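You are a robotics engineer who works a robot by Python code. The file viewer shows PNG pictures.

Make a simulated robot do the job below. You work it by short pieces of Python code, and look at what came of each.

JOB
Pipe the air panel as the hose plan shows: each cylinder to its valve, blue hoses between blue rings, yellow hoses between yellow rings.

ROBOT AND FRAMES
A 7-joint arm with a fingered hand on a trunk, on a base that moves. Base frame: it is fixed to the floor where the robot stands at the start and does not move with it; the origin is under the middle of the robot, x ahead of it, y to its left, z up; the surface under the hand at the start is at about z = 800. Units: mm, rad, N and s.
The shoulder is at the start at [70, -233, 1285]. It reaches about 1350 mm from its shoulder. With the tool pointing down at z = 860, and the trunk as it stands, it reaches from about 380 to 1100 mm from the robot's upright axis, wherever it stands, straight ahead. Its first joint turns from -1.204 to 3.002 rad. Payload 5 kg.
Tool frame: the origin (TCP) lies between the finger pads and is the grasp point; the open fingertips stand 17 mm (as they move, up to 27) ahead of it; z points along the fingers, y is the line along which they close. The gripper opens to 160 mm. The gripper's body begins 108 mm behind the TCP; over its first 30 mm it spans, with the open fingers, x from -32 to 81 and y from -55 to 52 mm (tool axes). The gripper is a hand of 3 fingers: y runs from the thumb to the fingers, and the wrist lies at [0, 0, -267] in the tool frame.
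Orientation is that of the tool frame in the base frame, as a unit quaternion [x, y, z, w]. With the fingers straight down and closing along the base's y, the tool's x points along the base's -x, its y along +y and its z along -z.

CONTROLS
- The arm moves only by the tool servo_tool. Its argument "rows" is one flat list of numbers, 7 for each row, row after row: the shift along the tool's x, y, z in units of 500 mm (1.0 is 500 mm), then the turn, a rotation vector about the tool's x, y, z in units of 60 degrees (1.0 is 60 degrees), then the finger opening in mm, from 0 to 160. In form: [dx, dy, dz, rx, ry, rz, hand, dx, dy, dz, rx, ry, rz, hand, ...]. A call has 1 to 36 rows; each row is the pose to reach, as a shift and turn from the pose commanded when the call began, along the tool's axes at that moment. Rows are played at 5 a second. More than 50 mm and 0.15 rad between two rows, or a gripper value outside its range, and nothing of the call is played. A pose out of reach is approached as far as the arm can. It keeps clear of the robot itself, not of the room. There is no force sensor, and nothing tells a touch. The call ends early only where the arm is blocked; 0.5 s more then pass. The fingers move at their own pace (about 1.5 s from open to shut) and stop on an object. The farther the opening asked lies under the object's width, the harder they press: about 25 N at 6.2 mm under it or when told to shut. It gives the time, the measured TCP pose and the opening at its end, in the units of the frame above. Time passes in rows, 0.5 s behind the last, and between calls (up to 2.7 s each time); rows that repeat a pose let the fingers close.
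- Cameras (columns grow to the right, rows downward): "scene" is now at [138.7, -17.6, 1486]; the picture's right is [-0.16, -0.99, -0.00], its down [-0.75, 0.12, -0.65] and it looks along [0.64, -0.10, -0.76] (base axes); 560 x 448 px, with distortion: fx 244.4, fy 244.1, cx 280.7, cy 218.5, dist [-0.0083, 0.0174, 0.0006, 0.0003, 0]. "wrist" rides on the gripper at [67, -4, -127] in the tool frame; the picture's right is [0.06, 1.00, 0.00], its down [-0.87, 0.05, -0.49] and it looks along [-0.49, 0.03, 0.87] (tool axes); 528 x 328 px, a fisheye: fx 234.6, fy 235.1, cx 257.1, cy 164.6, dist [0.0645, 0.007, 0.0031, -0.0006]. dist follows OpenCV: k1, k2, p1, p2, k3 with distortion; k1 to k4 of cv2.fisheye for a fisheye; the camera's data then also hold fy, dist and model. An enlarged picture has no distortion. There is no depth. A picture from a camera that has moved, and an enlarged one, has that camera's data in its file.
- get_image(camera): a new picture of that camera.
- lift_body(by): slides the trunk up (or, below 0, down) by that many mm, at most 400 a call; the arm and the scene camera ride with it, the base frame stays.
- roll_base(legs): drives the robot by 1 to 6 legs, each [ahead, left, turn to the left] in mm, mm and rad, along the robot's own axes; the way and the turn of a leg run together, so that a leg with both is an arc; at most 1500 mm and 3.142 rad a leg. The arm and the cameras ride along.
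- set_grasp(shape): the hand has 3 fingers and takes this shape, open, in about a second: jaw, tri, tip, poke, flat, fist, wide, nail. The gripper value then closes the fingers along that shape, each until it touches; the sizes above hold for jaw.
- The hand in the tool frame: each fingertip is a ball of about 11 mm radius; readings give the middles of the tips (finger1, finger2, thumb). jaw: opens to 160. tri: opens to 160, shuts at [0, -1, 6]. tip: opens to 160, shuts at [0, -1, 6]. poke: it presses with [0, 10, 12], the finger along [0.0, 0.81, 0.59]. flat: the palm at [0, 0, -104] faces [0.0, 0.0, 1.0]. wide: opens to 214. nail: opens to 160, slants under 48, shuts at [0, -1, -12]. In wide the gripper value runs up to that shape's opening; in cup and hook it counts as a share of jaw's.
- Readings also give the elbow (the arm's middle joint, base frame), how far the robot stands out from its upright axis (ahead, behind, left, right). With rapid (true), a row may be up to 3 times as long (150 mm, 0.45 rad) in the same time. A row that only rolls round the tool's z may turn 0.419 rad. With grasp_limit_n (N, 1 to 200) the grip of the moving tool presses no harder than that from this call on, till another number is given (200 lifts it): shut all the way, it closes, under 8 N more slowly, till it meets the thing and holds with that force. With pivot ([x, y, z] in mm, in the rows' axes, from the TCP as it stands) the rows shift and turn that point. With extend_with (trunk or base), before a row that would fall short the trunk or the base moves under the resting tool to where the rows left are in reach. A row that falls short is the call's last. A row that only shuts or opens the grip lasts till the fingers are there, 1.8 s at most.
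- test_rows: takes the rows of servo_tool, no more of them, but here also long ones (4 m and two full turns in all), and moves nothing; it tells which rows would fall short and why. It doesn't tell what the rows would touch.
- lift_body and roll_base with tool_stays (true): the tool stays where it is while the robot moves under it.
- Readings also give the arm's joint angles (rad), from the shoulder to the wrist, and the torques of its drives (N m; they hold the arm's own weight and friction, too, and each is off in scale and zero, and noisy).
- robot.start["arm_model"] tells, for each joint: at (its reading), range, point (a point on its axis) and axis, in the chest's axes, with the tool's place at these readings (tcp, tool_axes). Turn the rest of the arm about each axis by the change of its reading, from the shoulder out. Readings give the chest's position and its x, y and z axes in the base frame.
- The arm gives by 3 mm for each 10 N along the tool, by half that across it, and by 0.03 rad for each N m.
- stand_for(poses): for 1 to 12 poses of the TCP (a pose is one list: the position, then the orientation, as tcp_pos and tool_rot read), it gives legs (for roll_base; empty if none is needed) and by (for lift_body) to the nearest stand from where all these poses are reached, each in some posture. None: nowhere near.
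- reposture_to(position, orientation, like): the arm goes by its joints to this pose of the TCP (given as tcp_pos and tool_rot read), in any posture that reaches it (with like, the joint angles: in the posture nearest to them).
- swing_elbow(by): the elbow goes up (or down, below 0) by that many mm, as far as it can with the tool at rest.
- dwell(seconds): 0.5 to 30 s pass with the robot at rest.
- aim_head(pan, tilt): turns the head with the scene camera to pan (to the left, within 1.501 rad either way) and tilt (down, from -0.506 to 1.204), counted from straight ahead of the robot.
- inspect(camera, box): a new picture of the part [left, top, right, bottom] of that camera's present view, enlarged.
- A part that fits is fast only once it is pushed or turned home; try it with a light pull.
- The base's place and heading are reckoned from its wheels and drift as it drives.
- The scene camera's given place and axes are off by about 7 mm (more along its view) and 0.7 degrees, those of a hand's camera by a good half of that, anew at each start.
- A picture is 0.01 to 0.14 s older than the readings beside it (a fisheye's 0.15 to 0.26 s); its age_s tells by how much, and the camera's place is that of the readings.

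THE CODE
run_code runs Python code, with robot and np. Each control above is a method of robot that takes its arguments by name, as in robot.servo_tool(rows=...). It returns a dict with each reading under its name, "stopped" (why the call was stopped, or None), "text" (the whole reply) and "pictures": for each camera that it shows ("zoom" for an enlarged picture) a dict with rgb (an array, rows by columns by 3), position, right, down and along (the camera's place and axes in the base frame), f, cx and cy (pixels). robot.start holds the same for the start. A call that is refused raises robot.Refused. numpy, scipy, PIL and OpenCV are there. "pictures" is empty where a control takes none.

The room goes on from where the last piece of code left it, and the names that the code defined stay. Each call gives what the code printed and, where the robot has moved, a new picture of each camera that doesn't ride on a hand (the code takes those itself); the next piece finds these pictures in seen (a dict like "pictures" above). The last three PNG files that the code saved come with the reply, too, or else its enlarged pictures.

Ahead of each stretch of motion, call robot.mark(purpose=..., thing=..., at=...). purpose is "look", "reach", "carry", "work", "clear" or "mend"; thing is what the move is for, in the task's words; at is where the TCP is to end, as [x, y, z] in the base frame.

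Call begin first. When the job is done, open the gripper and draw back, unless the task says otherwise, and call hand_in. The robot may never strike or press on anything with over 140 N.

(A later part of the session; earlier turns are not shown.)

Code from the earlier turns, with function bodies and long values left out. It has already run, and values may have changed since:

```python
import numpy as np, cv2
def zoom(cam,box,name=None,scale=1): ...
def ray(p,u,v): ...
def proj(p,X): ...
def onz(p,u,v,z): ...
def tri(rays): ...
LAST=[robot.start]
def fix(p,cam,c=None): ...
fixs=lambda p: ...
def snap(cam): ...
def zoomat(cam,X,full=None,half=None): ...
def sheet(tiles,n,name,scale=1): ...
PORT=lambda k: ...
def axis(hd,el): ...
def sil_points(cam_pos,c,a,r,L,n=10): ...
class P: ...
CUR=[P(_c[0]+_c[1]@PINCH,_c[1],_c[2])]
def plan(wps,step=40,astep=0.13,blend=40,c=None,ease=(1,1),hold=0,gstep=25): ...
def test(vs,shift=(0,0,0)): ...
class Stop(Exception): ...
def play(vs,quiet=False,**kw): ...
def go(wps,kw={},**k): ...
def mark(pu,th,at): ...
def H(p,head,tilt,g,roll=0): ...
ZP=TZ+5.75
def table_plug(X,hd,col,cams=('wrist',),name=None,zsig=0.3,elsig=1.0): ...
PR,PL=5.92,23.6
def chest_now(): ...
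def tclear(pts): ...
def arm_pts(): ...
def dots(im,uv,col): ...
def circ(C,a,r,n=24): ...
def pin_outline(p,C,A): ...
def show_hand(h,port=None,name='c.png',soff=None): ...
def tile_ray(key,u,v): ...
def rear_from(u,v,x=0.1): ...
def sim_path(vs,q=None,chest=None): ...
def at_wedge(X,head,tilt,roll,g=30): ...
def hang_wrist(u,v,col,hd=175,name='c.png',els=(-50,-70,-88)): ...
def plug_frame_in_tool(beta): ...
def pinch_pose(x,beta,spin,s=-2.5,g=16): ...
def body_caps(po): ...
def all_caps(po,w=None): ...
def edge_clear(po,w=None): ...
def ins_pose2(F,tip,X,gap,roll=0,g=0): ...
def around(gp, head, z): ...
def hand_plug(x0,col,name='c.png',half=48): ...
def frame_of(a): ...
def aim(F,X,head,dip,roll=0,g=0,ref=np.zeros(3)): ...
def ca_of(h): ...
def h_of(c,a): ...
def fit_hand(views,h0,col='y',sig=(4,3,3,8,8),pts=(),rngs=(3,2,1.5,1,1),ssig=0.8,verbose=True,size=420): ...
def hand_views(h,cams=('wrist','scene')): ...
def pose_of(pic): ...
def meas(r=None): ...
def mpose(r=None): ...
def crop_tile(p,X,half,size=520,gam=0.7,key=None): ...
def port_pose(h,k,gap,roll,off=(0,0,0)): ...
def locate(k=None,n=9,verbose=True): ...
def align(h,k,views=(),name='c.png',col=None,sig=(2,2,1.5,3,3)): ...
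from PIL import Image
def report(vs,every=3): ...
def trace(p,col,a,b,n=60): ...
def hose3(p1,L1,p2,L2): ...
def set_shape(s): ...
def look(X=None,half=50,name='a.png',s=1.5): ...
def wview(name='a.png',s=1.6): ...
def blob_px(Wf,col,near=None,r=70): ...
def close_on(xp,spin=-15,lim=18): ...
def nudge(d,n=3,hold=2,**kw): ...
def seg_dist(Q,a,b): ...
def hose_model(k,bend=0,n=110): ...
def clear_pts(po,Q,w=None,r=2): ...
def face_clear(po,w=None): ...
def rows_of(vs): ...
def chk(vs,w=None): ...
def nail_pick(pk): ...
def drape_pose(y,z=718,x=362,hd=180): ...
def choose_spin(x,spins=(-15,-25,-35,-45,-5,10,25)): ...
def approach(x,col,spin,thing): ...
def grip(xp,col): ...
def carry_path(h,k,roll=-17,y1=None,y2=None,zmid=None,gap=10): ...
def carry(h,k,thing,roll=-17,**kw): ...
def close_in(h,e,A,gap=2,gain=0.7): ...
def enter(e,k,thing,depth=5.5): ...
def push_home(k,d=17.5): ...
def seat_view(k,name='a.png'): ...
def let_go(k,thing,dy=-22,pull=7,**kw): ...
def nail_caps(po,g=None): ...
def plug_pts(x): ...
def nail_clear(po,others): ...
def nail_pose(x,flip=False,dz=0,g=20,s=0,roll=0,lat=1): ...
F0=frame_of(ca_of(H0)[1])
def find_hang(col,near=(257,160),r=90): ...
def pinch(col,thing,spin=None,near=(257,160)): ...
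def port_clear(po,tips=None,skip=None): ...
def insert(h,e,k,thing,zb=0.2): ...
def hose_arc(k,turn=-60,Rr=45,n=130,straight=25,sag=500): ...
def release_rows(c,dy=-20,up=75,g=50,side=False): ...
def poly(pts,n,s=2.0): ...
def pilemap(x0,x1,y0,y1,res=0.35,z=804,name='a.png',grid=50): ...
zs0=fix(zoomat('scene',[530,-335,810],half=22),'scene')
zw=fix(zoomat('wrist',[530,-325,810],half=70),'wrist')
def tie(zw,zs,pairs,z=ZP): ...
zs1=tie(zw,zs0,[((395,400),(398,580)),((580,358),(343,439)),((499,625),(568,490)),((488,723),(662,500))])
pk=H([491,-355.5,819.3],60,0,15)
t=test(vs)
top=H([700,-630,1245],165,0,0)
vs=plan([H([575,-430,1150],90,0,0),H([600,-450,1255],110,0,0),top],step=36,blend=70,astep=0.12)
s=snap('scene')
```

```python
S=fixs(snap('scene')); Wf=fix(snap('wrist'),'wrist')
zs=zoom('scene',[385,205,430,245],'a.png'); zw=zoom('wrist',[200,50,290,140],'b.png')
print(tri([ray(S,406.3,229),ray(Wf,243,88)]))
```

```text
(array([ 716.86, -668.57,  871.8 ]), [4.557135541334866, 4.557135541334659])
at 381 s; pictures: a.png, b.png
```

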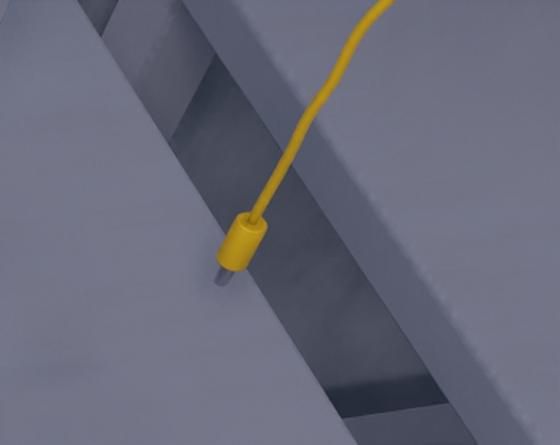

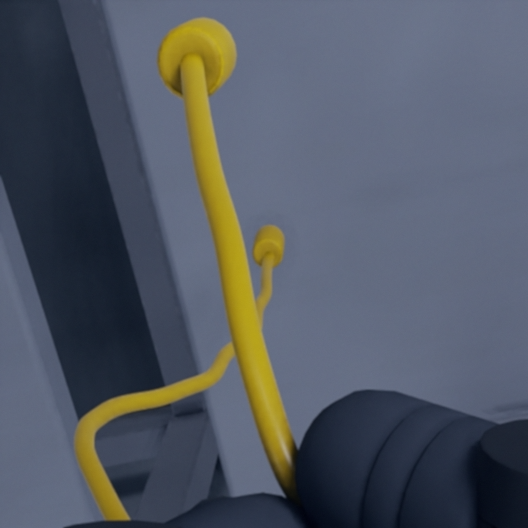

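```python
rel=H([386,-655,815],180,-10,0)
vs=plan([H([728,-612,1200],172,0,0),H([620,-625,1100],180,0,0),H([425,-648,985],180,0,0),H([386,-655,900],180,-5,0),rel],step=34,blend=50,astep=0.12)
mark('carry','yellow hose out of the tangle',rel)
if chk(vs): play(vs)
look([570,-620,805],50,'a.png',1.6); wview('b.png',1.4)
```

```text
n 20 face 38 edge 5 wrist 235 q [ 0.05  1.57 -1.01  1.93 -0.47 -0.33  0.16] every row is in reach
t 386.4 n 20 pinch [ 382.79 -654.19  813.93] err [-3.21  0.81 -1.07] [-0.04 -0.02 -0.2 ] w 0.0 q [ 1.52  1.57 -2.49  1.94 -0.45 -0.34  0.16] elb [  91. -795. 1504.]
at 387 s; pictures: scene, a.png, b.png
```

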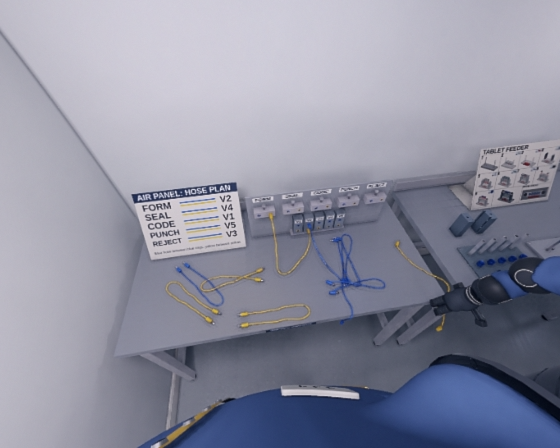

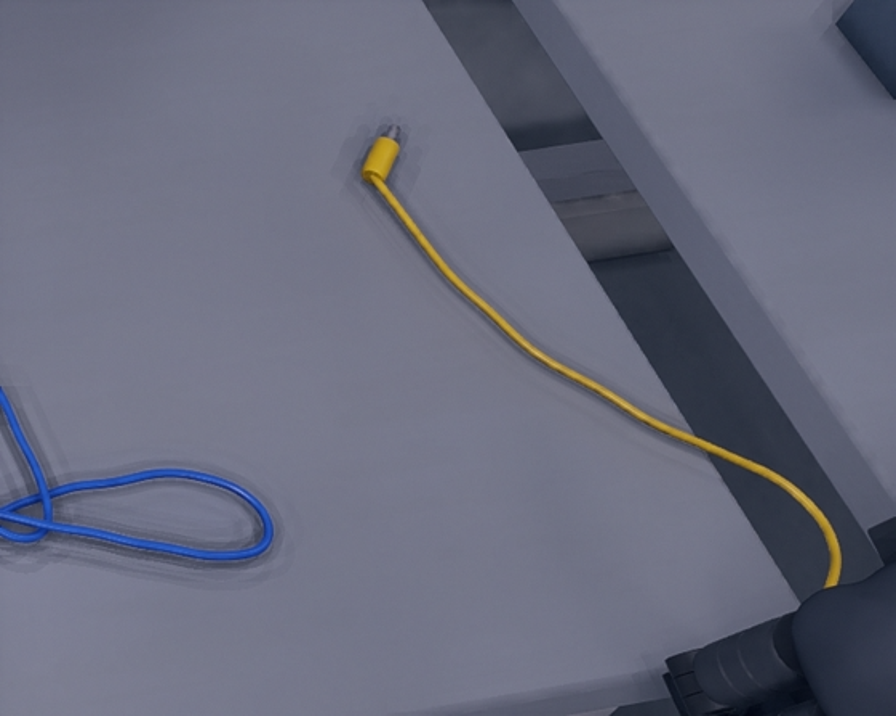

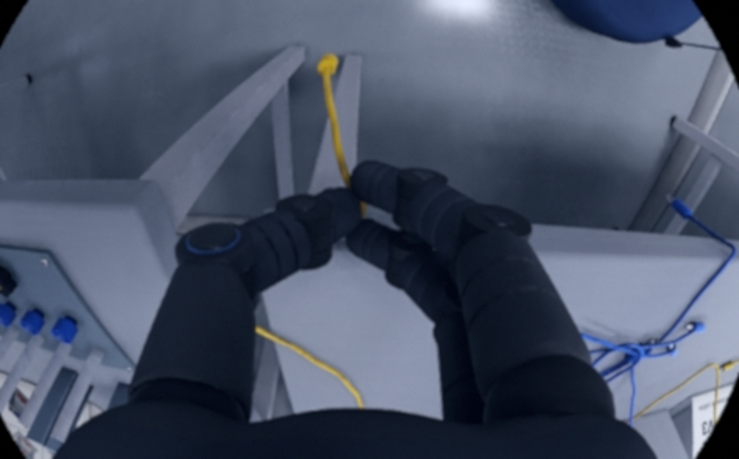

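```python
rel=H([338,-612,785],172,-20,0)
mark('carry','yellow hose out of the tangle',rel)
go([H([355,-622,815],174,-14,0),rel],step=22,blend=20)
look([570,-620,805],50,'a.png',1.6)
```

```text
t 388.1 n 6 pinch [ 336.07 -612.19  782.1 ] err [-1.93 -0.19 -2.9 ] [-0.08  0.1   0.03] w 0.0 q [ 1.32  1.54 -2.58  2.02  0.04 -0.53  0.14] elb [  99. -793. 1498.]
at 388 s; pictures: scene, a.png
```

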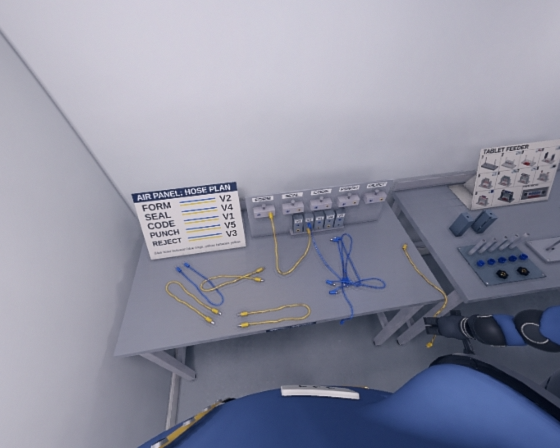

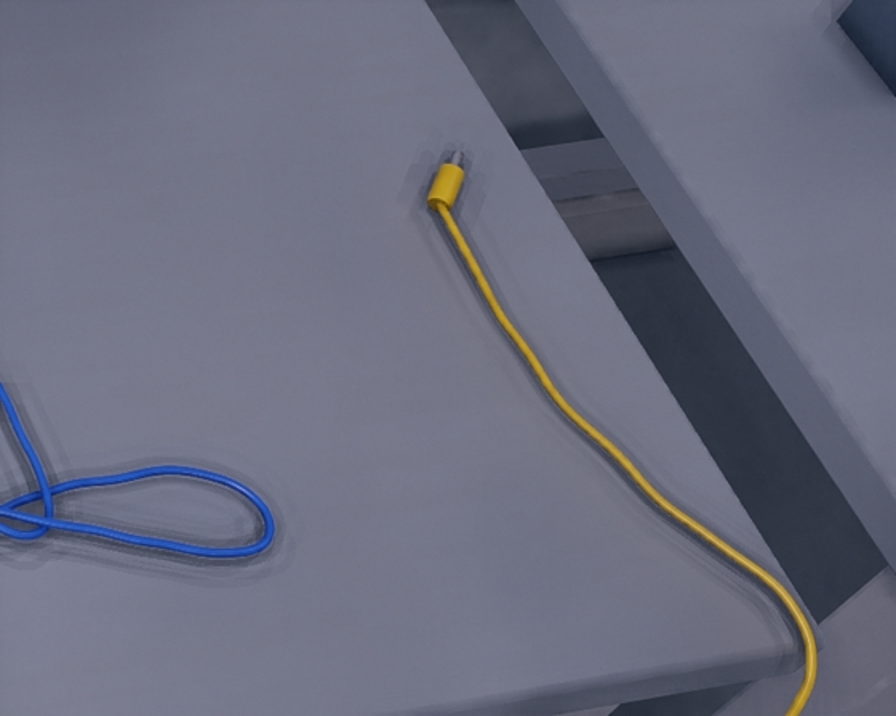

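```python
rel=H([378,-528,812],160,-12,0)
mark('mend','yellow hose at the bench corner',rel)
go([H([375,-580,865],165,-8,0),H([385,-535,850],160,-8,0),rel],step=24,blend=30)
look([540,-580,805],50,'a.png',1.6)
```

```text
t 390.7 n 9 pinch [ 376.93 -528.19  812.24] err [-1.07 -0.19  0.24] [ 0.19  0.13 -0.31] w 0.0 q [ 1.13  1.44 -2.15  2.13 -0.46 -0.67  0.69] elb [ 155. -786. 1470.]
at 391 s; pictures: scene, a.png
```

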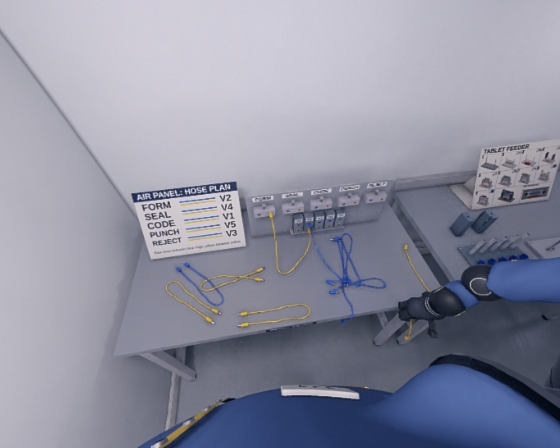

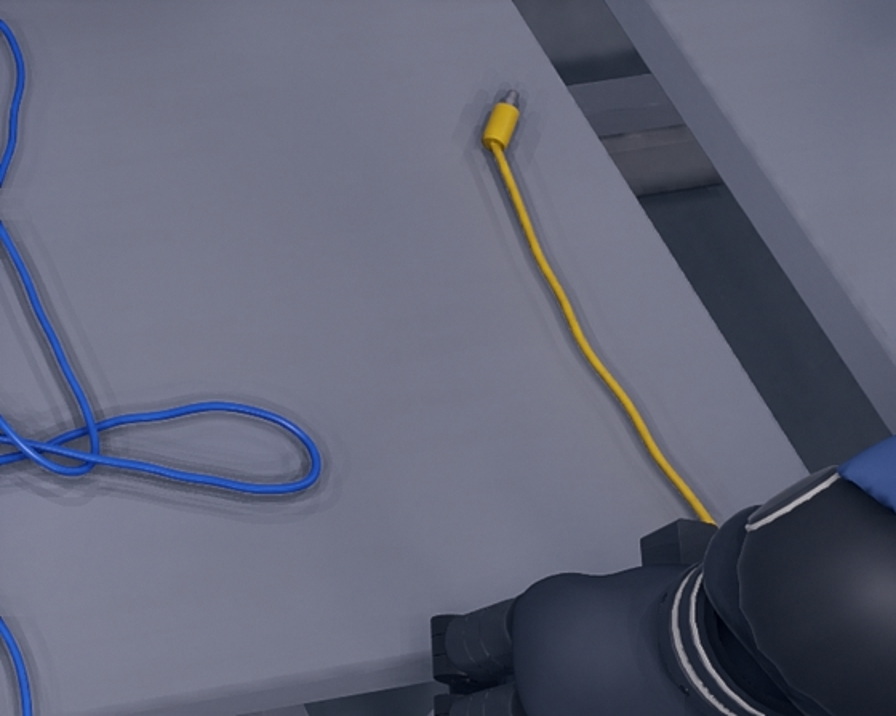

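```python
wview('a.png',1.8)
S=fixs(snap('scene')); z=fixs(zoomat('scene',[540,-580,805],half=50))
print([onz(z,u/1.6,v/1.6,804).round(0) for u,v in[(497,145),(560,300),(640,430),(710,520)]])
```

```text
[array([ 650., -660.,  804.]), array([ 563., -647.,  804.]), array([ 494., -648.,  804.]), array([ 449., -655.,  804.])]
at 391 s; pictures: a.png
```

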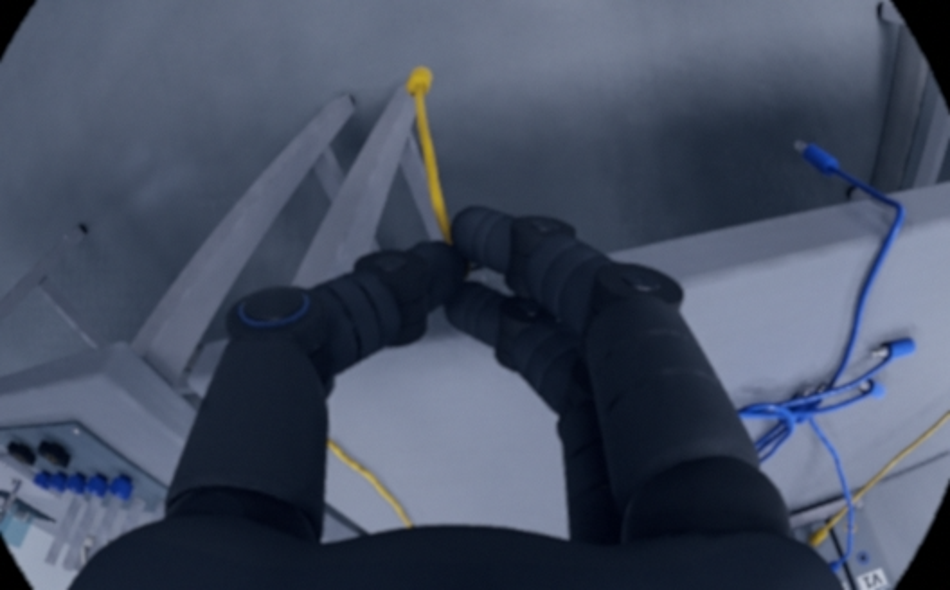

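```python
rel=H([368,-535,700],175,-30,0)
vs=plan([H([410,-500,975],170,0,0),H([385,-490,900],172,-5,0),H([365,-510,790],175,-20,0),rel],step=28,blend=40)
mark('mend','yellow hose at the bench corner',rel)
if chk(vs): play(vs)
look([520,-580,790],50,'a.png',1.6); wview('b.png',1.4)
```

```text
n 17 face 354 edge 13 wrist 171 q [ 0.78  1.27 -2.26  1.9   0.5  -0.63 -0.01] every row is in reach
t 394.7 n 17 pinch [ 367.68 -535.01  700.75] err [-0.32 -0.01  0.75] [ 0.11  0.25 -0.08] w 0.0 q [ 0.71  1.28 -2.19  1.9   0.49 -0.63 -0.03] elb [ 179. -762. 1378.]
at 395 s; pictures: scene, a.png, b.png
```

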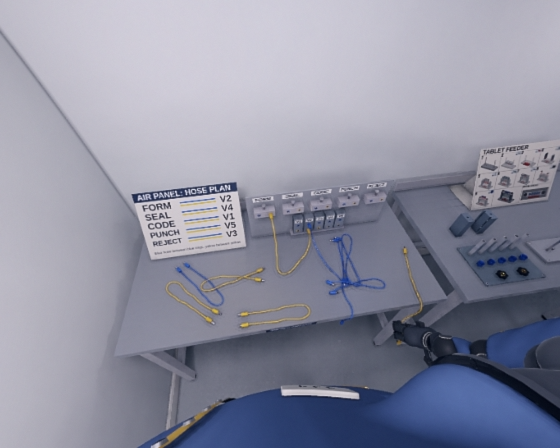

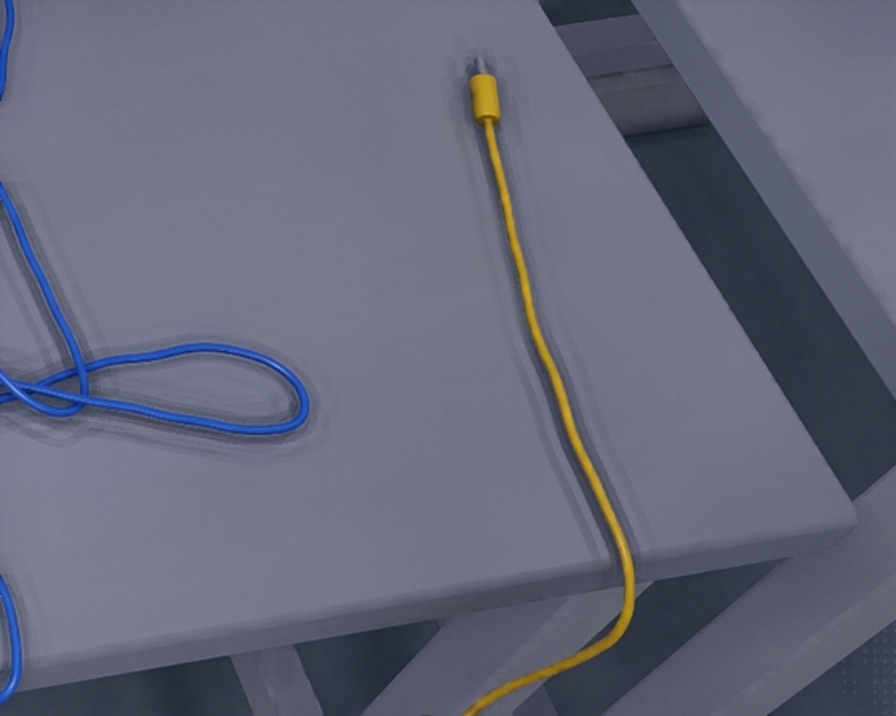

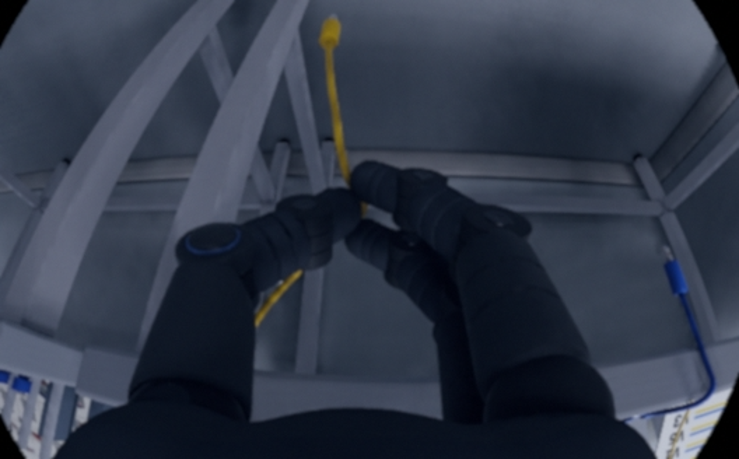

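```python
rel=H([385,-582,672],175,-35,0)
mark('carry','yellow REJECT hose',rel)
go([rel],step=18,hold=2)
pre=pinch_pose(np.array([395,-590,535,180,-89.]),35,-15,s=-5,g=17).mv([-60,0,55],g=70)
mark('reach','hanging plug of the yellow REJECT hose',[395,-590,548])
vs=[rel.mv([0,0,0],g=40)]+plan([rel.mv([-35,0,-10],g=70),pre],c=rel.mv([0,0,0],g=60),step=24,hold=1)
if chk(vs): play(vs,grasp_limit_n=18)
look([520,-580,790],50,'a.png',1.2)
```

```text
t 397.1 n 8 pinch [ 384.2  -584.75  671.07] err [-0.8  -2.75 -0.93] [ 0.12  0.21 -0.07] w 0.0 q [ 0.61  1.26 -2.12  1.76  0.59 -0.52 -0.04] elb [ 170. -760. 1358.] 
n 8 face 391 edge 40 wrist 153 q [ 0.51  1.19 -2.12  1.53  0.61 -0.2   0.3 ] every row is in reach
t 400.1 n 8 pinch [ 335.15 -592.36  601.88] err [-3.12  0.06 -1.52] [-0.02  0.14  0.02] w 69.4 q [ 0.5   1.2  -2.12  1.54  0.62 -0.2   0.29] elb [ 166. -744. 1317.]
at 400 s; pictures: scene, a.png
```

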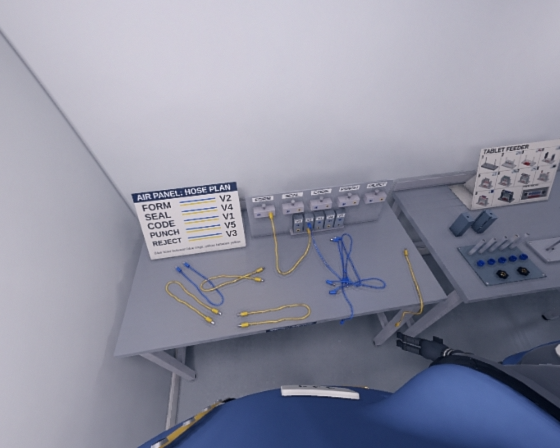

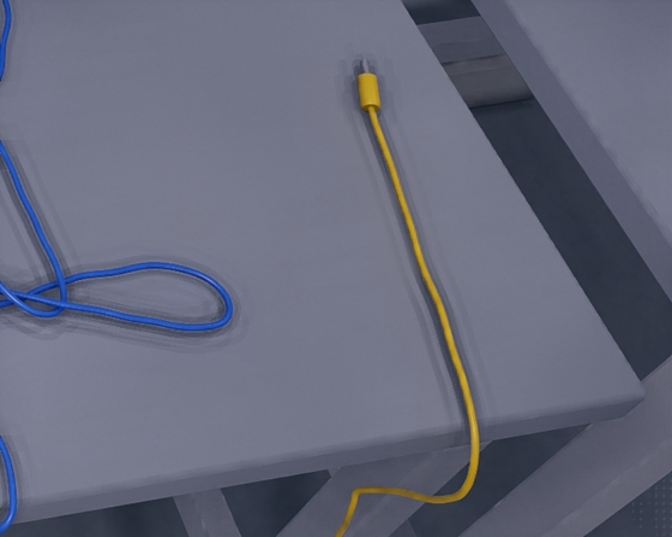

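```python
Wf=wview('a.png',1.4); print(blob_px(Wf,'y',(257,150),110))
```

```text
(np.int64(240), np.int64(144))
at 401 s; pictures: a.png
```

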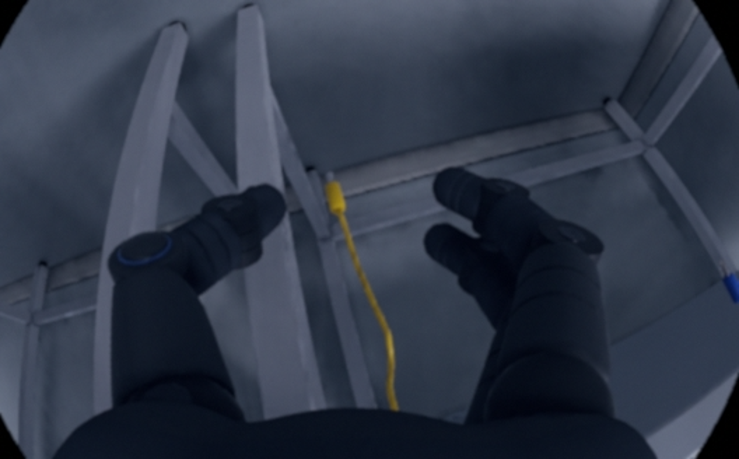

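```python
x=find_hang('y',(240,144),30); print(x)
Wf=fix(snap('wrist'),'wrist'); S=fixs(snap('scene'))
# foot of the near leg on the floor, seen by the wrist camera
print([onz(Wf,u/1.4,v/1.4,0).round(0) for u,v in[(238,8),(260,8),(165,25),(186,25)]])
gp=pinch_pose(x,35,-15,s=-5,g=36); C=all_caps(gp); print('hand box',np.min([np.minimum(a,b)-r for a,b,r in C],0),np.max([np.maximum(a,b)+r for a,b,r in C],0))
Image.fromarray(zoom('scene',[365,290,465,370])['rgb']).save('a.png')
```

```text
plug [ 412.56 -603.3   533.2   177.83  -96.7 ] [ 0.12 -0.   -0.99] [53] 0.62 sd [0.66 0.03 0.46 1.21 0.68]
tri [ 414.11 -603.42  532.56] [0.1 0.1] plug [ 414.2  -603.4   532.09  173.19  -92.64] [53, 53] 0.9 sd [0.05 0.02 0.06 3.59 0.32]
[ 413.38 -603.35  532.65   -2.98  -84.72]
[array([ 448., -698.,    0.]), array([ 462., -657.,    0.]), array([ 425., -846.,    0.]), array([ 443., -808.,    0.])]
hand box [ 238.97 -685.28  521.92] [ 445.27 -535.76  754.39]
at 401 s; pictures: b.png, a.png
```

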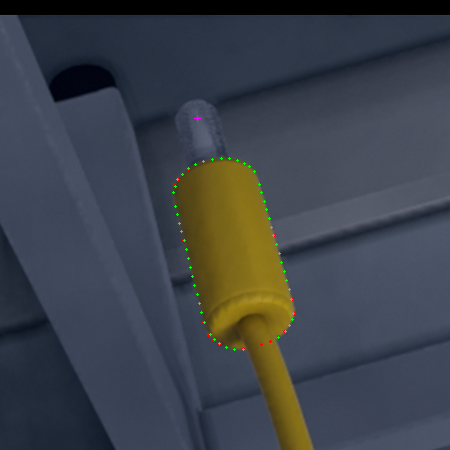

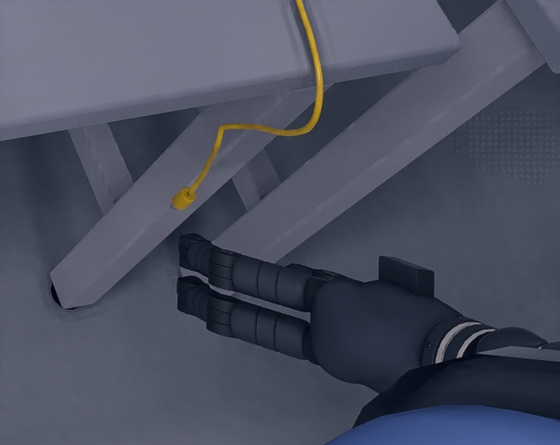

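```python
z=fixs(zoom('scene',[365,290,465,370])); print([onz(z,u,v,15).round(0) for u,v in[(50,278),(66,308),(96,303)]])
def leg_clear(po,w=None):
    best=1e9
    for a,b,r in all_caps(po,w):
        q=a+(b-a)*np.linspace(0,1,7)[:,None]; best=min(best,(np.hypot(np.maximum(0,432-q[:,0]),np.maximum(0,q[:,1]+648))-r).min())
    return best
for sp in(-15,0,15,30): gp=pinch_pose(x,35,sp,s=-5,g=30); print(sp,round(leg_clear(gp),1),round(edge_clear(gp),1),test(plan([gp]))[:60])
```

```text
[array([ 479., -659.,   15.]), array([ 446., -664.,   15.]), array([ 445., -700.,   15.])]
-15 13.0 90.0 every row is in reach
0 18.6 96.1 every row is in reach
15 25.5 97.9 every row is in reach
30 30.6 91.8 every row is in reach
at 401 s; pictures: scene, 1909_zoom.png
```

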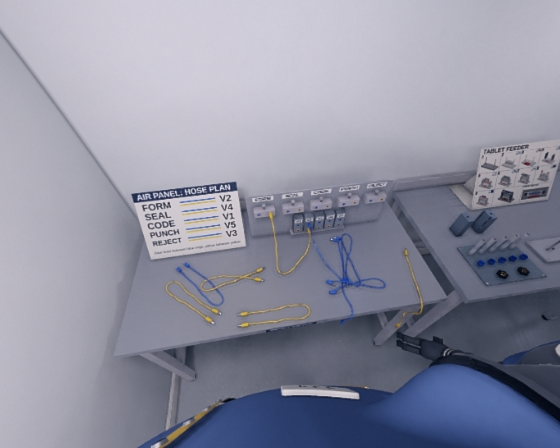

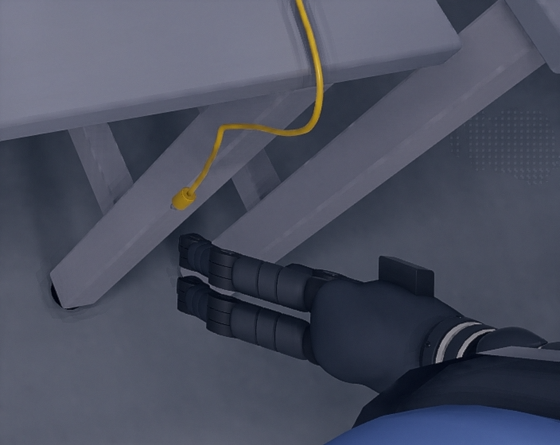

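```python
h=pinch('y','hanging plug of the yellow REJECT hose',spin=-10,near=(240,144))
```

```text
plug [ 412.52 -603.3   533.23  177.83  -96.75] [ 0.12 -0.   -0.99] [53] 0.64 sd [0.66 0.03 0.46 1.2  0.68]
tri [ 414.12 -603.41  532.56] [0.1 0.1] plug [ 414.2  -603.4   532.1   173.15  -92.69] [53, 53] 0.9 sd [0.05 0.02 0.06 3.51 0.32]
n 11 face 359 edge 92 wrist 120 q [ 0.45  1.04 -2.06  1.29  0.69 -0.21  0.43] every row is in reach
t 403.7 n 11 pinch [ 413.27 -606.37  546.3 ] err [-1.65 -0.42 -0.04] [ 0.17 -0.12  0.04] w 20.8 q [ 0.45  1.04 -2.07  1.29  0.71 -0.21  0.43] elb [ 188. -703. 1246.] 
beta 35.1 skew -0.0 centre from pinch (ahead,left,up) [ 5.36 -0.83 -0.61] n [53] rms 1.46 sd [0.44 0.02 0.23 1.72 0.97]
t 405.4 n 4 pinch [ 413.07 -605.52  545.49] err [-2.28 -0.39 -0.56] [ 0.16 -0.12  0.11] w 7.3 q [ 0.45  1.04 -2.07  1.29  0.71 -0.21  0.43] elb [ 189. -697. 1244.] 
h [ 2.89 -2.05  0.15 35.93 13.14  0.    0.  ] sd [1.1  0.35 1.92 3.91 0.9 ] n [33] rms 0.50 tip [ 20.01 -12.16  28.35]
at 405 s; pictures: scene, b.png, a.png
```

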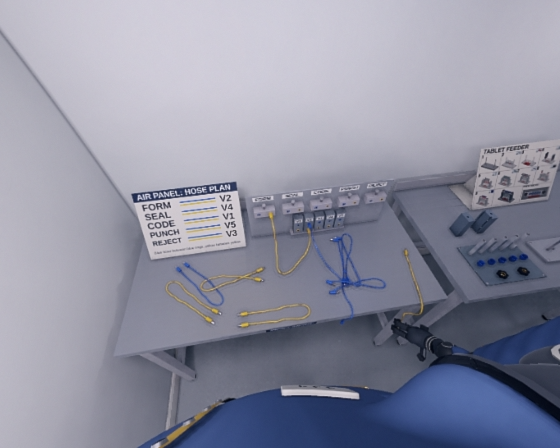

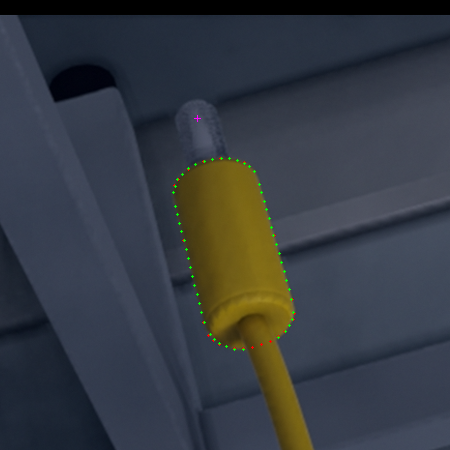

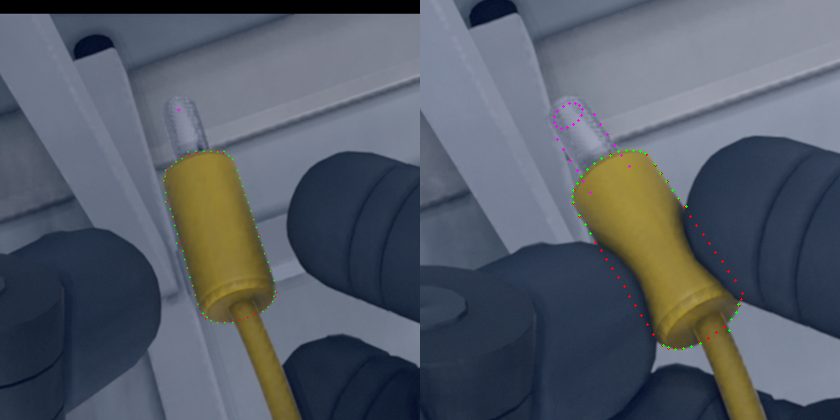

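```python
h,t=fit_hand(hand_views(h,('wrist',)),h,'y'); sheet(t,1,'a.png',0.6)
for ro in(-37,-27,-17,-7,3):
    po=port_pose(h,'V3y',-14,ro)
    print(ro,[port_clear(port_pose(h,'V3y',g,ro)) for g in(0,-14,-18)],'open',[port_clear(v,[[15,10.4+v.g/2,6.2],[-15,10.4+v.g/2,6.2],[0,-12-v.g/2,5.3]]) for v in release_rows(po,-30,side=True)[:6]])
```

```text
h [ 2.77 -2.08  0.36 35.49 13.18  0.    0.  ] sd [1.03 0.33 1.74 3.51 0.86] n [32] rms 0.22 tip [ 19.96 -12.12  28.26]
-37 [{'V2y': 6.2}, {'V2y': -7.3}, {'V2y': -11.2}] open [{'V2y': -12.7}, {'V2y': -9.4}, {'V2y': -6.8}, {'V2y': -6.4}, {'V2y': 3.6, 'V2b': 8.6}, {'V2b': 9.5}]
-27 [{'V2y': 7.0}, {'V2y': -5.1, 'V2b': 12.0}, {'V2y': -7.9, 'V2b': 10.2}] open [{'V2y': -11.6, 'V2b': 13.1}, {'V2y': -9.6, 'V2b': 14.8}, {'V2y': -6.9}, {'V2y': -4.8, 'V2b': 10.4}, {'V2y': 8.1, 'V2b': 2.6}, {'V2b': 10.8}]
-17 [{'V2y': 9.6, 'V2b': 14.7}, {'V2y': 0.1, 'V2b': 4.2}, {'V2y': -1.6, 'V2b': 1.8}] open [{'V2y': -6.7, 'V2b': 3.6}, {'V2y': -6.5, 'V2b': 5.9}, {'V2y': -4.3, 'V2b': 7.0}, {'V2y': -0.5, 'V2b': 3.3}, {'V2b': 0.3}, {'V2b': 14.2}]
-7 [{'V2y': 12.2, 'V2b': 10.7}, {'V2y': 3.4, 'V2b': -2.1}, {'V2y': 2.1, 'V2b': -5.5}] open [{'V2y': -3.1, 'V2b': -4.9}, {'V2y': -2.6, 'V2b': -1.8}, {'V2y': 0.6, 'V2b': 0.3}, {'V2y': 7.4, 'V2b': -1.8}, {'V2b': 2.5}, {}]
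3 [{'V2b': 9.8}, {'V2y': 7.4, 'V2b': -3.5}, {'V2y': 6.3, 'V2b': -7.2}] open [{'V2y': 2.7, 'V2b': -8.6}, {'V2y': 3.3, 'V2b': -5.2}, {'V2y': 7.5, 'V2b': -1.8}, {'V2y': 14.0, 'V2b': -0.9}, {'V2b': 7.0}, {}]
at 405 s; pictures: a.png
```

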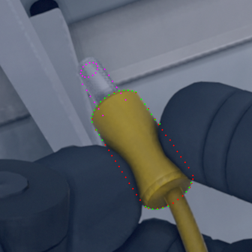

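```python
h,e,A=carry(h,'V5y','yellow PUNCH hose to V5',y1=-560,y2=-430,zmid=920); look([640,-520,820],56,'b.png',1.4)
```

```text
after: every row is in reach
n 37 face 23 edge 12 wrist 112 q [ 0.69  0.87 -1.68  1.74  0.89 -1.12  2.91] every row is in reach
t 413.0 n 36 pinch [ 757.26 -388.69  843.63] err [-2.21 -1.41 -0.32] [-0.13  0.24 -0.14] w 5.1 q [ 0.57  0.87 -1.53  1.75  0.93 -1.08  2.79] elb [ 282. -637. 1206.] 
t 413.2 n 1 pinch [ 757.27 -388.6   843.44] err [-2.2  -1.32 -0.51] [-0.15  0.24 -0.11] w 5.1 q [ 0.57  0.87 -1.53  1.75  0.93 -1.08  2.78] elb [ 282. -637. 1206.] 
wrist clearance 105
h [ 2.87 -3.14 -0.67 35.62 15.2  -0.   -0.  ] sd [0.69 0.27 1.15 2.16 0.73] n [31] rms 0.63 tip [ 19.29 -11.55  28.72]
rings ['V5y', 'V4y', 'V5b', 'V4b', 'V3y', 'V3b'] hand shift [ 0.32 -1.15 -0.51] turn [ 0.02 -0.02 -0.  ] rms 0.42
tip - hole [-12.03  -2.94  -2.03] axis [ 1.    0.03 -0.01]
at 413 s; pictures: scene, a.png, b.png
```

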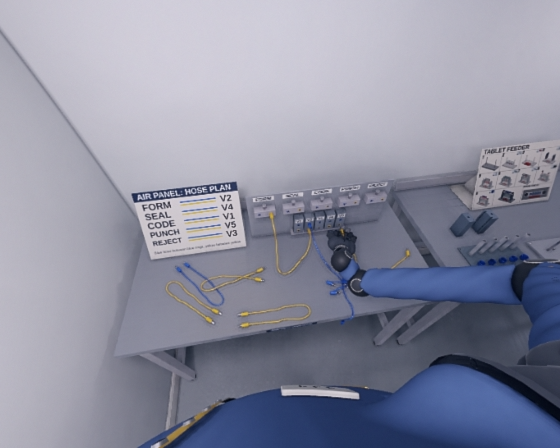

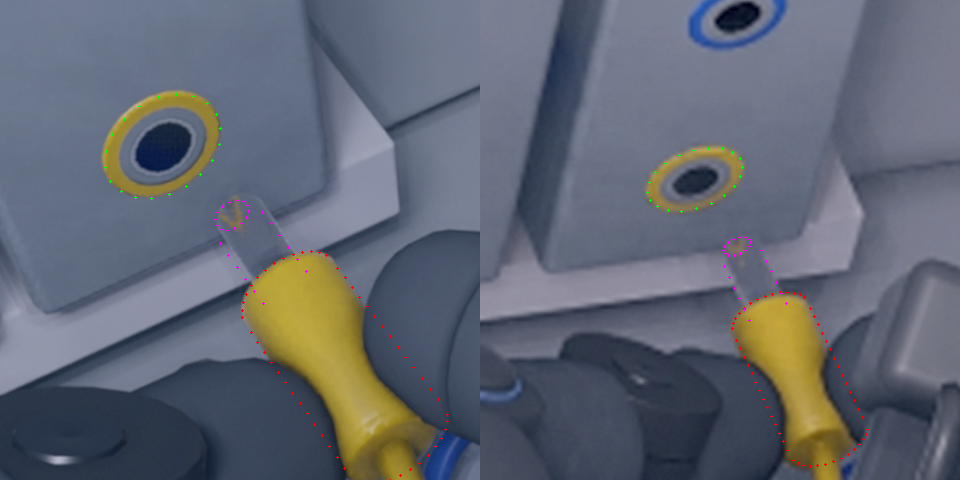

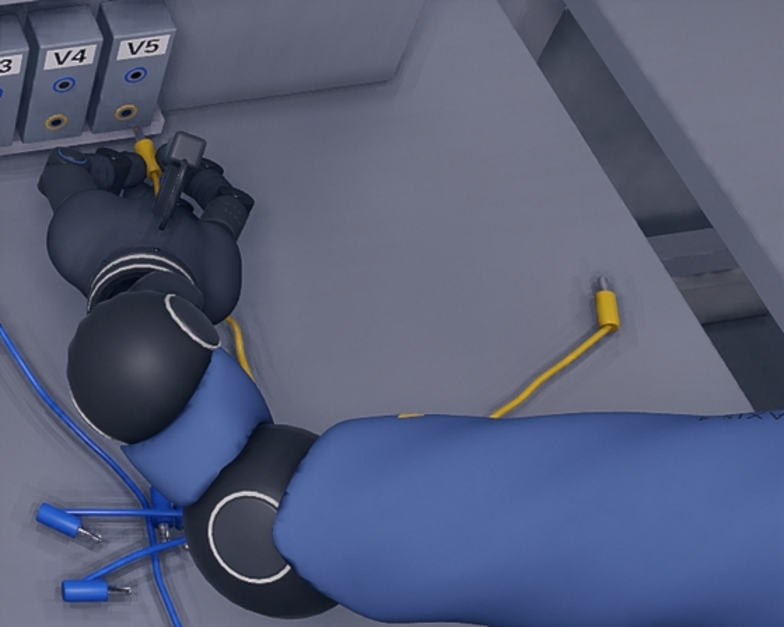

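```python
def plug_in(h,e,A,k,thing):
    mark('carry',thing,CUR[0].mv([24,0,0]))
    close_in(h,e,A); h,e,A=align(h,k,name='c.png')
    if np.hypot(e[1],e[2])>1.5 or e[0]<-3.5:
        nudge([max(0,-1.8-e[0]),-e[1],-e[2]],n=1,hold=2); h,e,A=align(h,k,name='c.png')
    if np.hypot(e[1],e[2])>1.5: print('not lined up'); return h,e,False
    return h,e,insert(h,e,k,thing)
h,e,ok=plug_in(h,e,A,'V5y','yellow plug into V5')
```

```text
h [ 3.71 -2.75 -1.67 35.18 14.13  0.   -0.  ] sd [0.68 0.29 1.19 2.26 0.98] n [29] rms 0.40 tip [ 18.94 -11.27  30.2 ]
rings ['V5y', 'V4y', 'V5b', 'V4b', 'V3b'] hand shift [ 0.22 -0.36  0.1 ] turn [ 0.01 -0.01 -0.04] rms 0.37
tip - hole [-0.35 -1.12 -0.67] axis [ 1.   -0.01  0.  ]
entered: moved [4.34 1.1  1.03] of 5.9
h [ 3.45 -3.24 -2.03 36.22 15.06 -0.   -0.  ] sd [0.59 0.25 1.06 2.13 0.74] n [30] rms 0.58 tip [ 18.93 -11.16  29.84]
rings ['V4y', 'V5b', 'V4b', 'V3b'] hand shift [ 1.01  0.14 -0.54] turn [-0.01  0.01  0.04] rms 0.33
tip - hole [ 4.43  0.48 -0.13] axis [1.   0.01 0.01]
pushed: moved [13.05  1.84 -0.47] lag 4.0 w 1.4
at 418 s; pictures: scene, c.png, b.png, a.png
```

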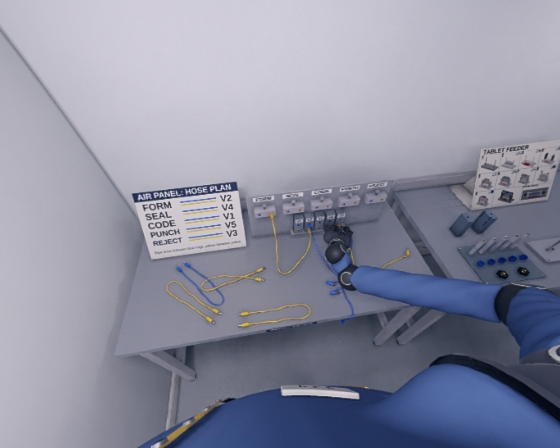

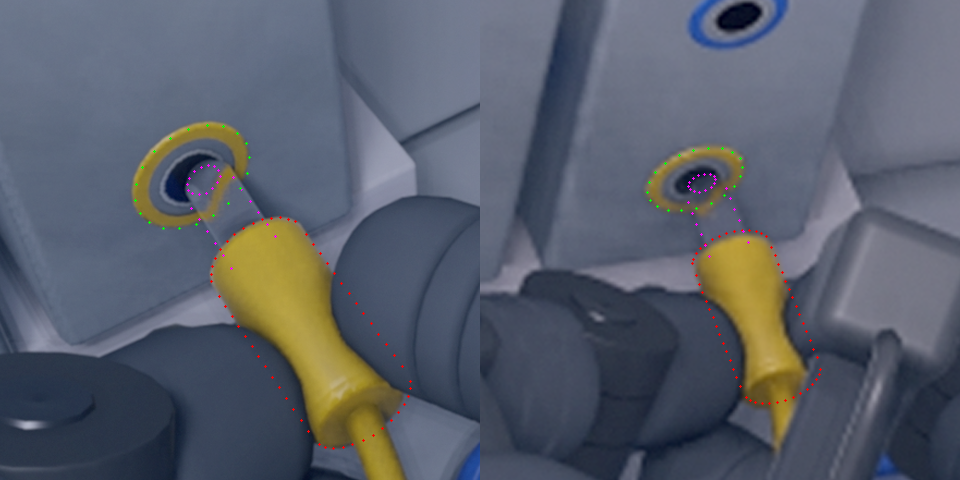

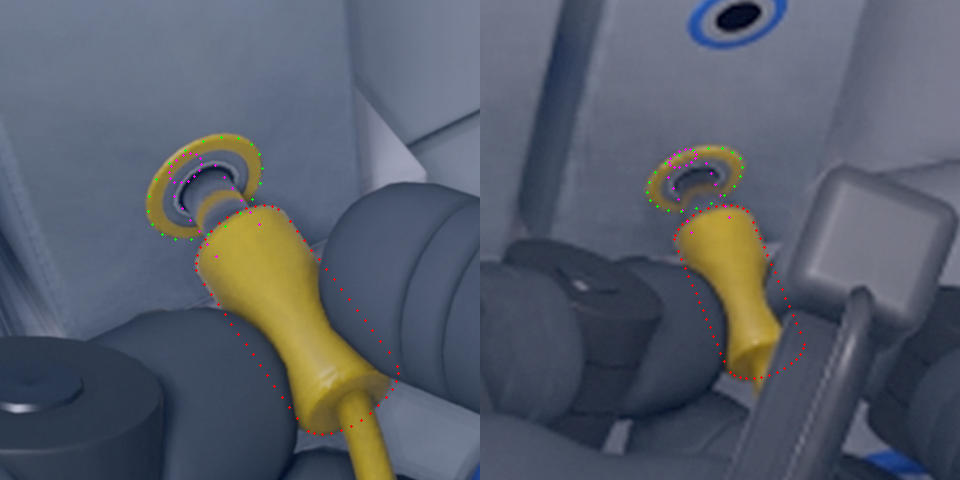

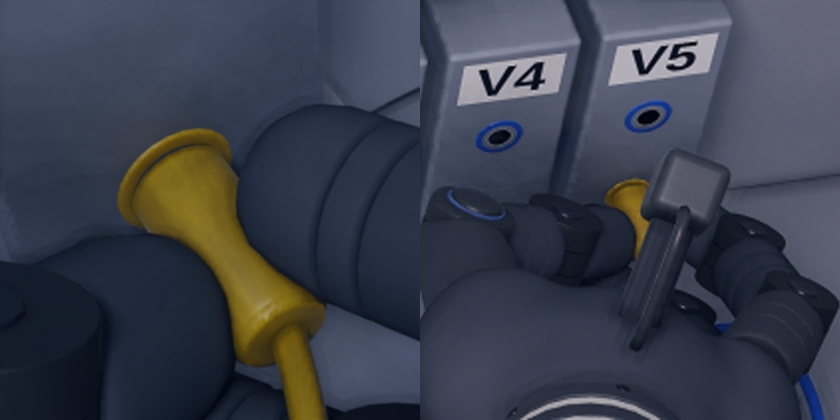

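```python
let_go('V5y','yellow plug in V5',dy=-25,side=True)
def seat_tiles(keys,cam='scene',name='a.png',n=5,size=300):
    T_=[]
    for k in keys:
        z=zoomat(cam,PORT(k)-[10,0,0],half=9 if cam=='scene' else 26)
        if z is None: continue
        z=fix(z,cam); im,T=crop_tile(z,PORT(k)-[10,0,0],22,size=size,key='s')
        dots(im,T(sil_points(z['position'],PORT(k)-[PL/2,0,0],np.array([1.,0,0]),PR,PL)),(255,0,0)); cv2.putText(im,k,(4,16),0,0.55,(255,255,255),1); T_.append(im)
    sheet(T_,min(n,len(T_)),name)
seat_tiles(['V5y','V2y','V2b'],'wrist'); seat_tiles(['V5y','V2y','V2b','FORMy'],'scene','b.png'); wview('c.png',1.4)
```

```text
pull: came back [-0.53 -0.64  3.46]
t 420.8 n 8 pinch [ 739.05 -408.57  920.01] err [-0.58 -1.27 -1.13] [ 0.05 -0.01  0.04] w 57.4 q [ 0.4   0.92 -1.25  1.92  1.02 -1.09  2.53] elb [ 226. -659. 1200.]
at 421 s; pictures: scene, a.png, b.png, c.png
```

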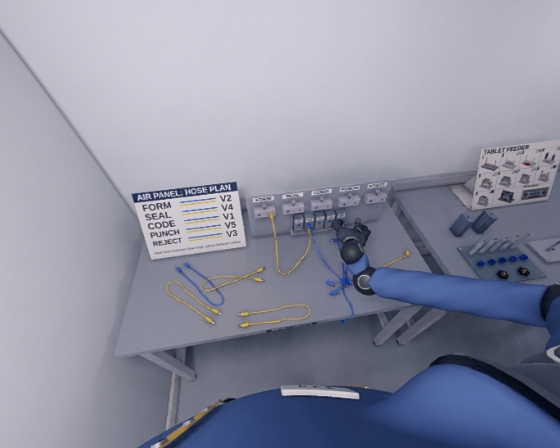

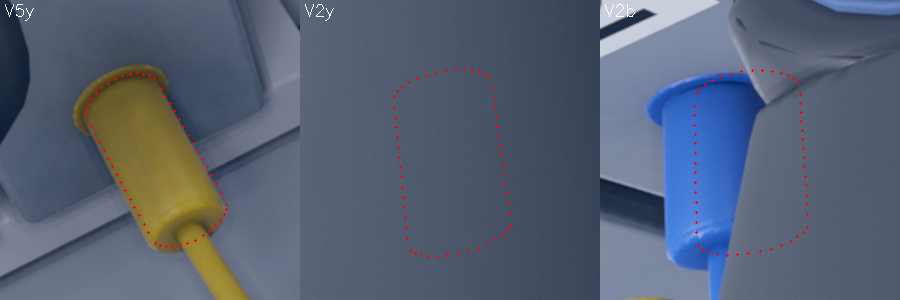

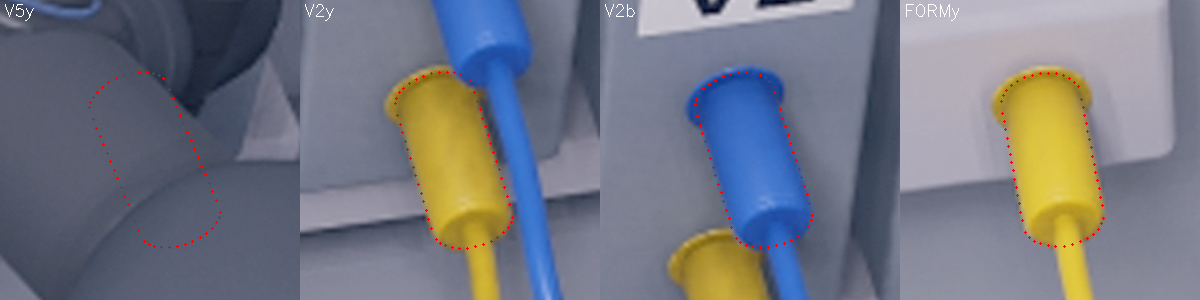

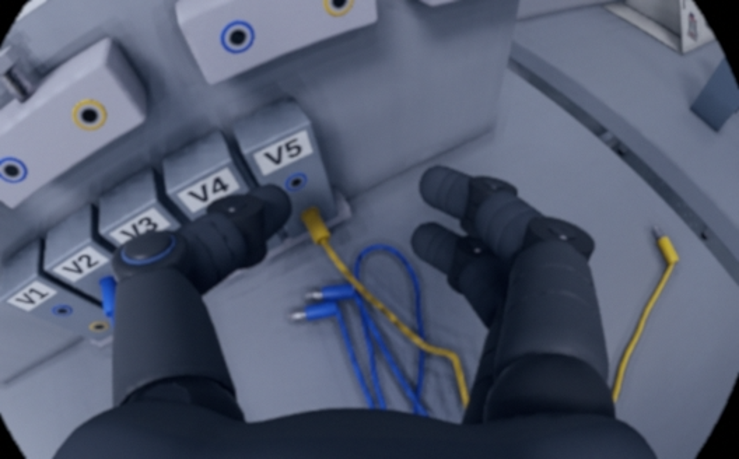

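```python
xs=table_plug([645,-648,ZP],-20,'y',cams=('scene',),name='b.png')
def reach_nail(x,thing,flip=False,via=None,g=19,s=0,roll=0,col='y',shape=True):
    hov=nail_pose(x,flip,dz=45,g=g,s=s,roll=roll)
    vs=plan((via or [])+[hov.mv([0,0,22]),hov],c=P(CUR[0].p,CUR[0].R,160 if shape else CUR[0].g),astep=0.14,hold=1)
    if not chk(vs): raise Stop()
    mark('reach',thing,hov.mv([0,0,-45]))
    if shape: set_shape('nail')
    play(vs,grasp_limit_n=18); print(LAST[0]['fingertips'])
    xw=table_plug(x[:3],x[3],col,name='b.png'); wview('a.png',1.4)
    a=axis(xw[3],0); xw[:3]-=a*1.0*(-1 if flip else 1); return xw
print(face_clear(CUR[0],160))
xw=reach_nail(xs,'free plug of the yellow PUNCH hose',True,[aim(F0,[670,-470,940],55,12,-15,g=90),aim(F0,[640,-570,920],110,35,-15,g=30)])
```

```text
plug [ 629.4  -656.33  807.51  -22.     -0.72] [53] 0.64
4.657290295034295
n 28 face 13 edge 26 wrist 176 q [ 0.97  1.21 -1.47  1.48 -1.09 -0.16  0.61] every row is in reach
t 427.7 n 28 pinch [ 628.01 -657.57  845.67] err [-1.76 -2.17 -0.23] [ 0.13  0.17 -0.01] w 19.2 q [ 0.96  1.22 -1.46  1.51 -1.1  -0.17  0.62] elb [ 261. -747. 1409.] 
[[14.4, 19.6, -12.1], [-14.8, 20.1, -11.3], [-0.1, -21.0, -13.7]]
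plug [ 630.19 -655.84  808.25  -21.34   -0.67] [51] 1.02
at 428 s; pictures: scene, b.png, a.png
```

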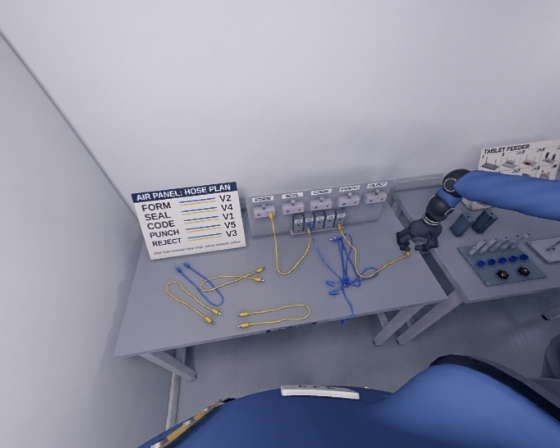

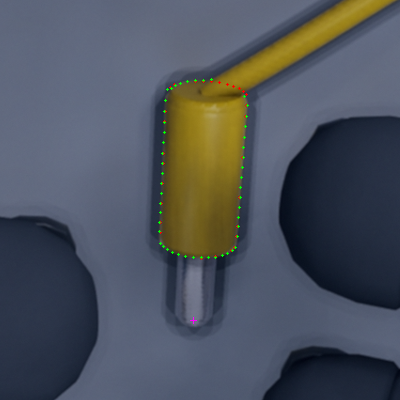

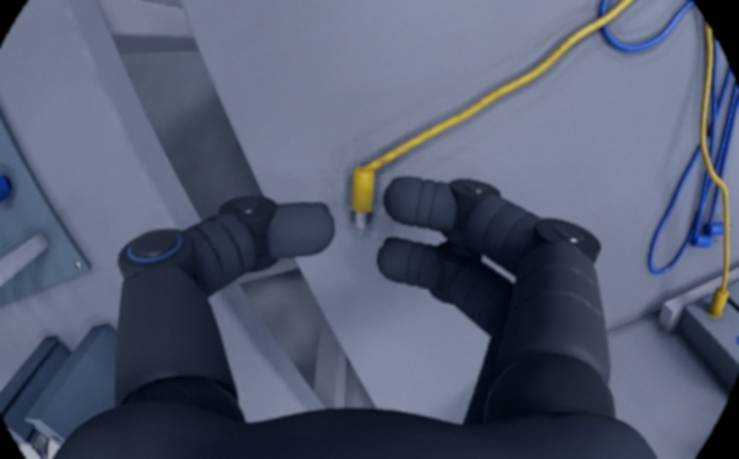

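```python
def comp(po,gain=0.7):
    d=meas()[0]-CUR[0].p; d[2]=0; return po.mv(-d*gain)
pk=comp(nail_pose(np.r_[629.6,-656,ZP,-21.5,0],True,g=19,s=5.5))
mark('reach','free plug of the yellow PUNCH hose',pk)
up=nail_pick(pk); print('w',LAST[0]['gripper_width'])
rel=H([372,-492,742],178,-22,0)
vs=up+plan([H([570,-610,890],162,0,0),H([385,-510,850],175,-8,0),H([372,-494,790],178,-16,0),rel],c=up[-1],ease=(0,1),blend=45,step=32,hold=1)
mark('carry','free plug of the yellow PUNCH hose',rel)
if chk(vs): play(vs)
look([580,-460,800],56,'a.png',1.5); wview('b.png',1.2)
```

```text
t 430.4 n 1 pinch [ 635.75 -655.53  801.36] err [-0.57  0.04  0.46] [ 0.11 -0.18 -0.07] w 3.2 q [ 0.93  1.17 -1.49  1.43 -1.02 -0.17  0.57] elb [ 275. -735. 1386.] 
w 3.2
n 19 face 117 edge -12 wrist 186 q [ 0.51  1.36 -1.76  2.03  0.08 -0.68  0.02] every row is in reach
t 434.5 n 19 pinch [ 370.65 -493.57  743.31] err [-1.35 -1.57  1.31] [-0.06 -0.04 -0.03] w 2.4 q [ 0.52  1.37 -1.78  2.04  0.09 -0.69  0.02] elb [ 136. -774. 1402.]
at 434 s; pictures: scene, a.png, b.png
```

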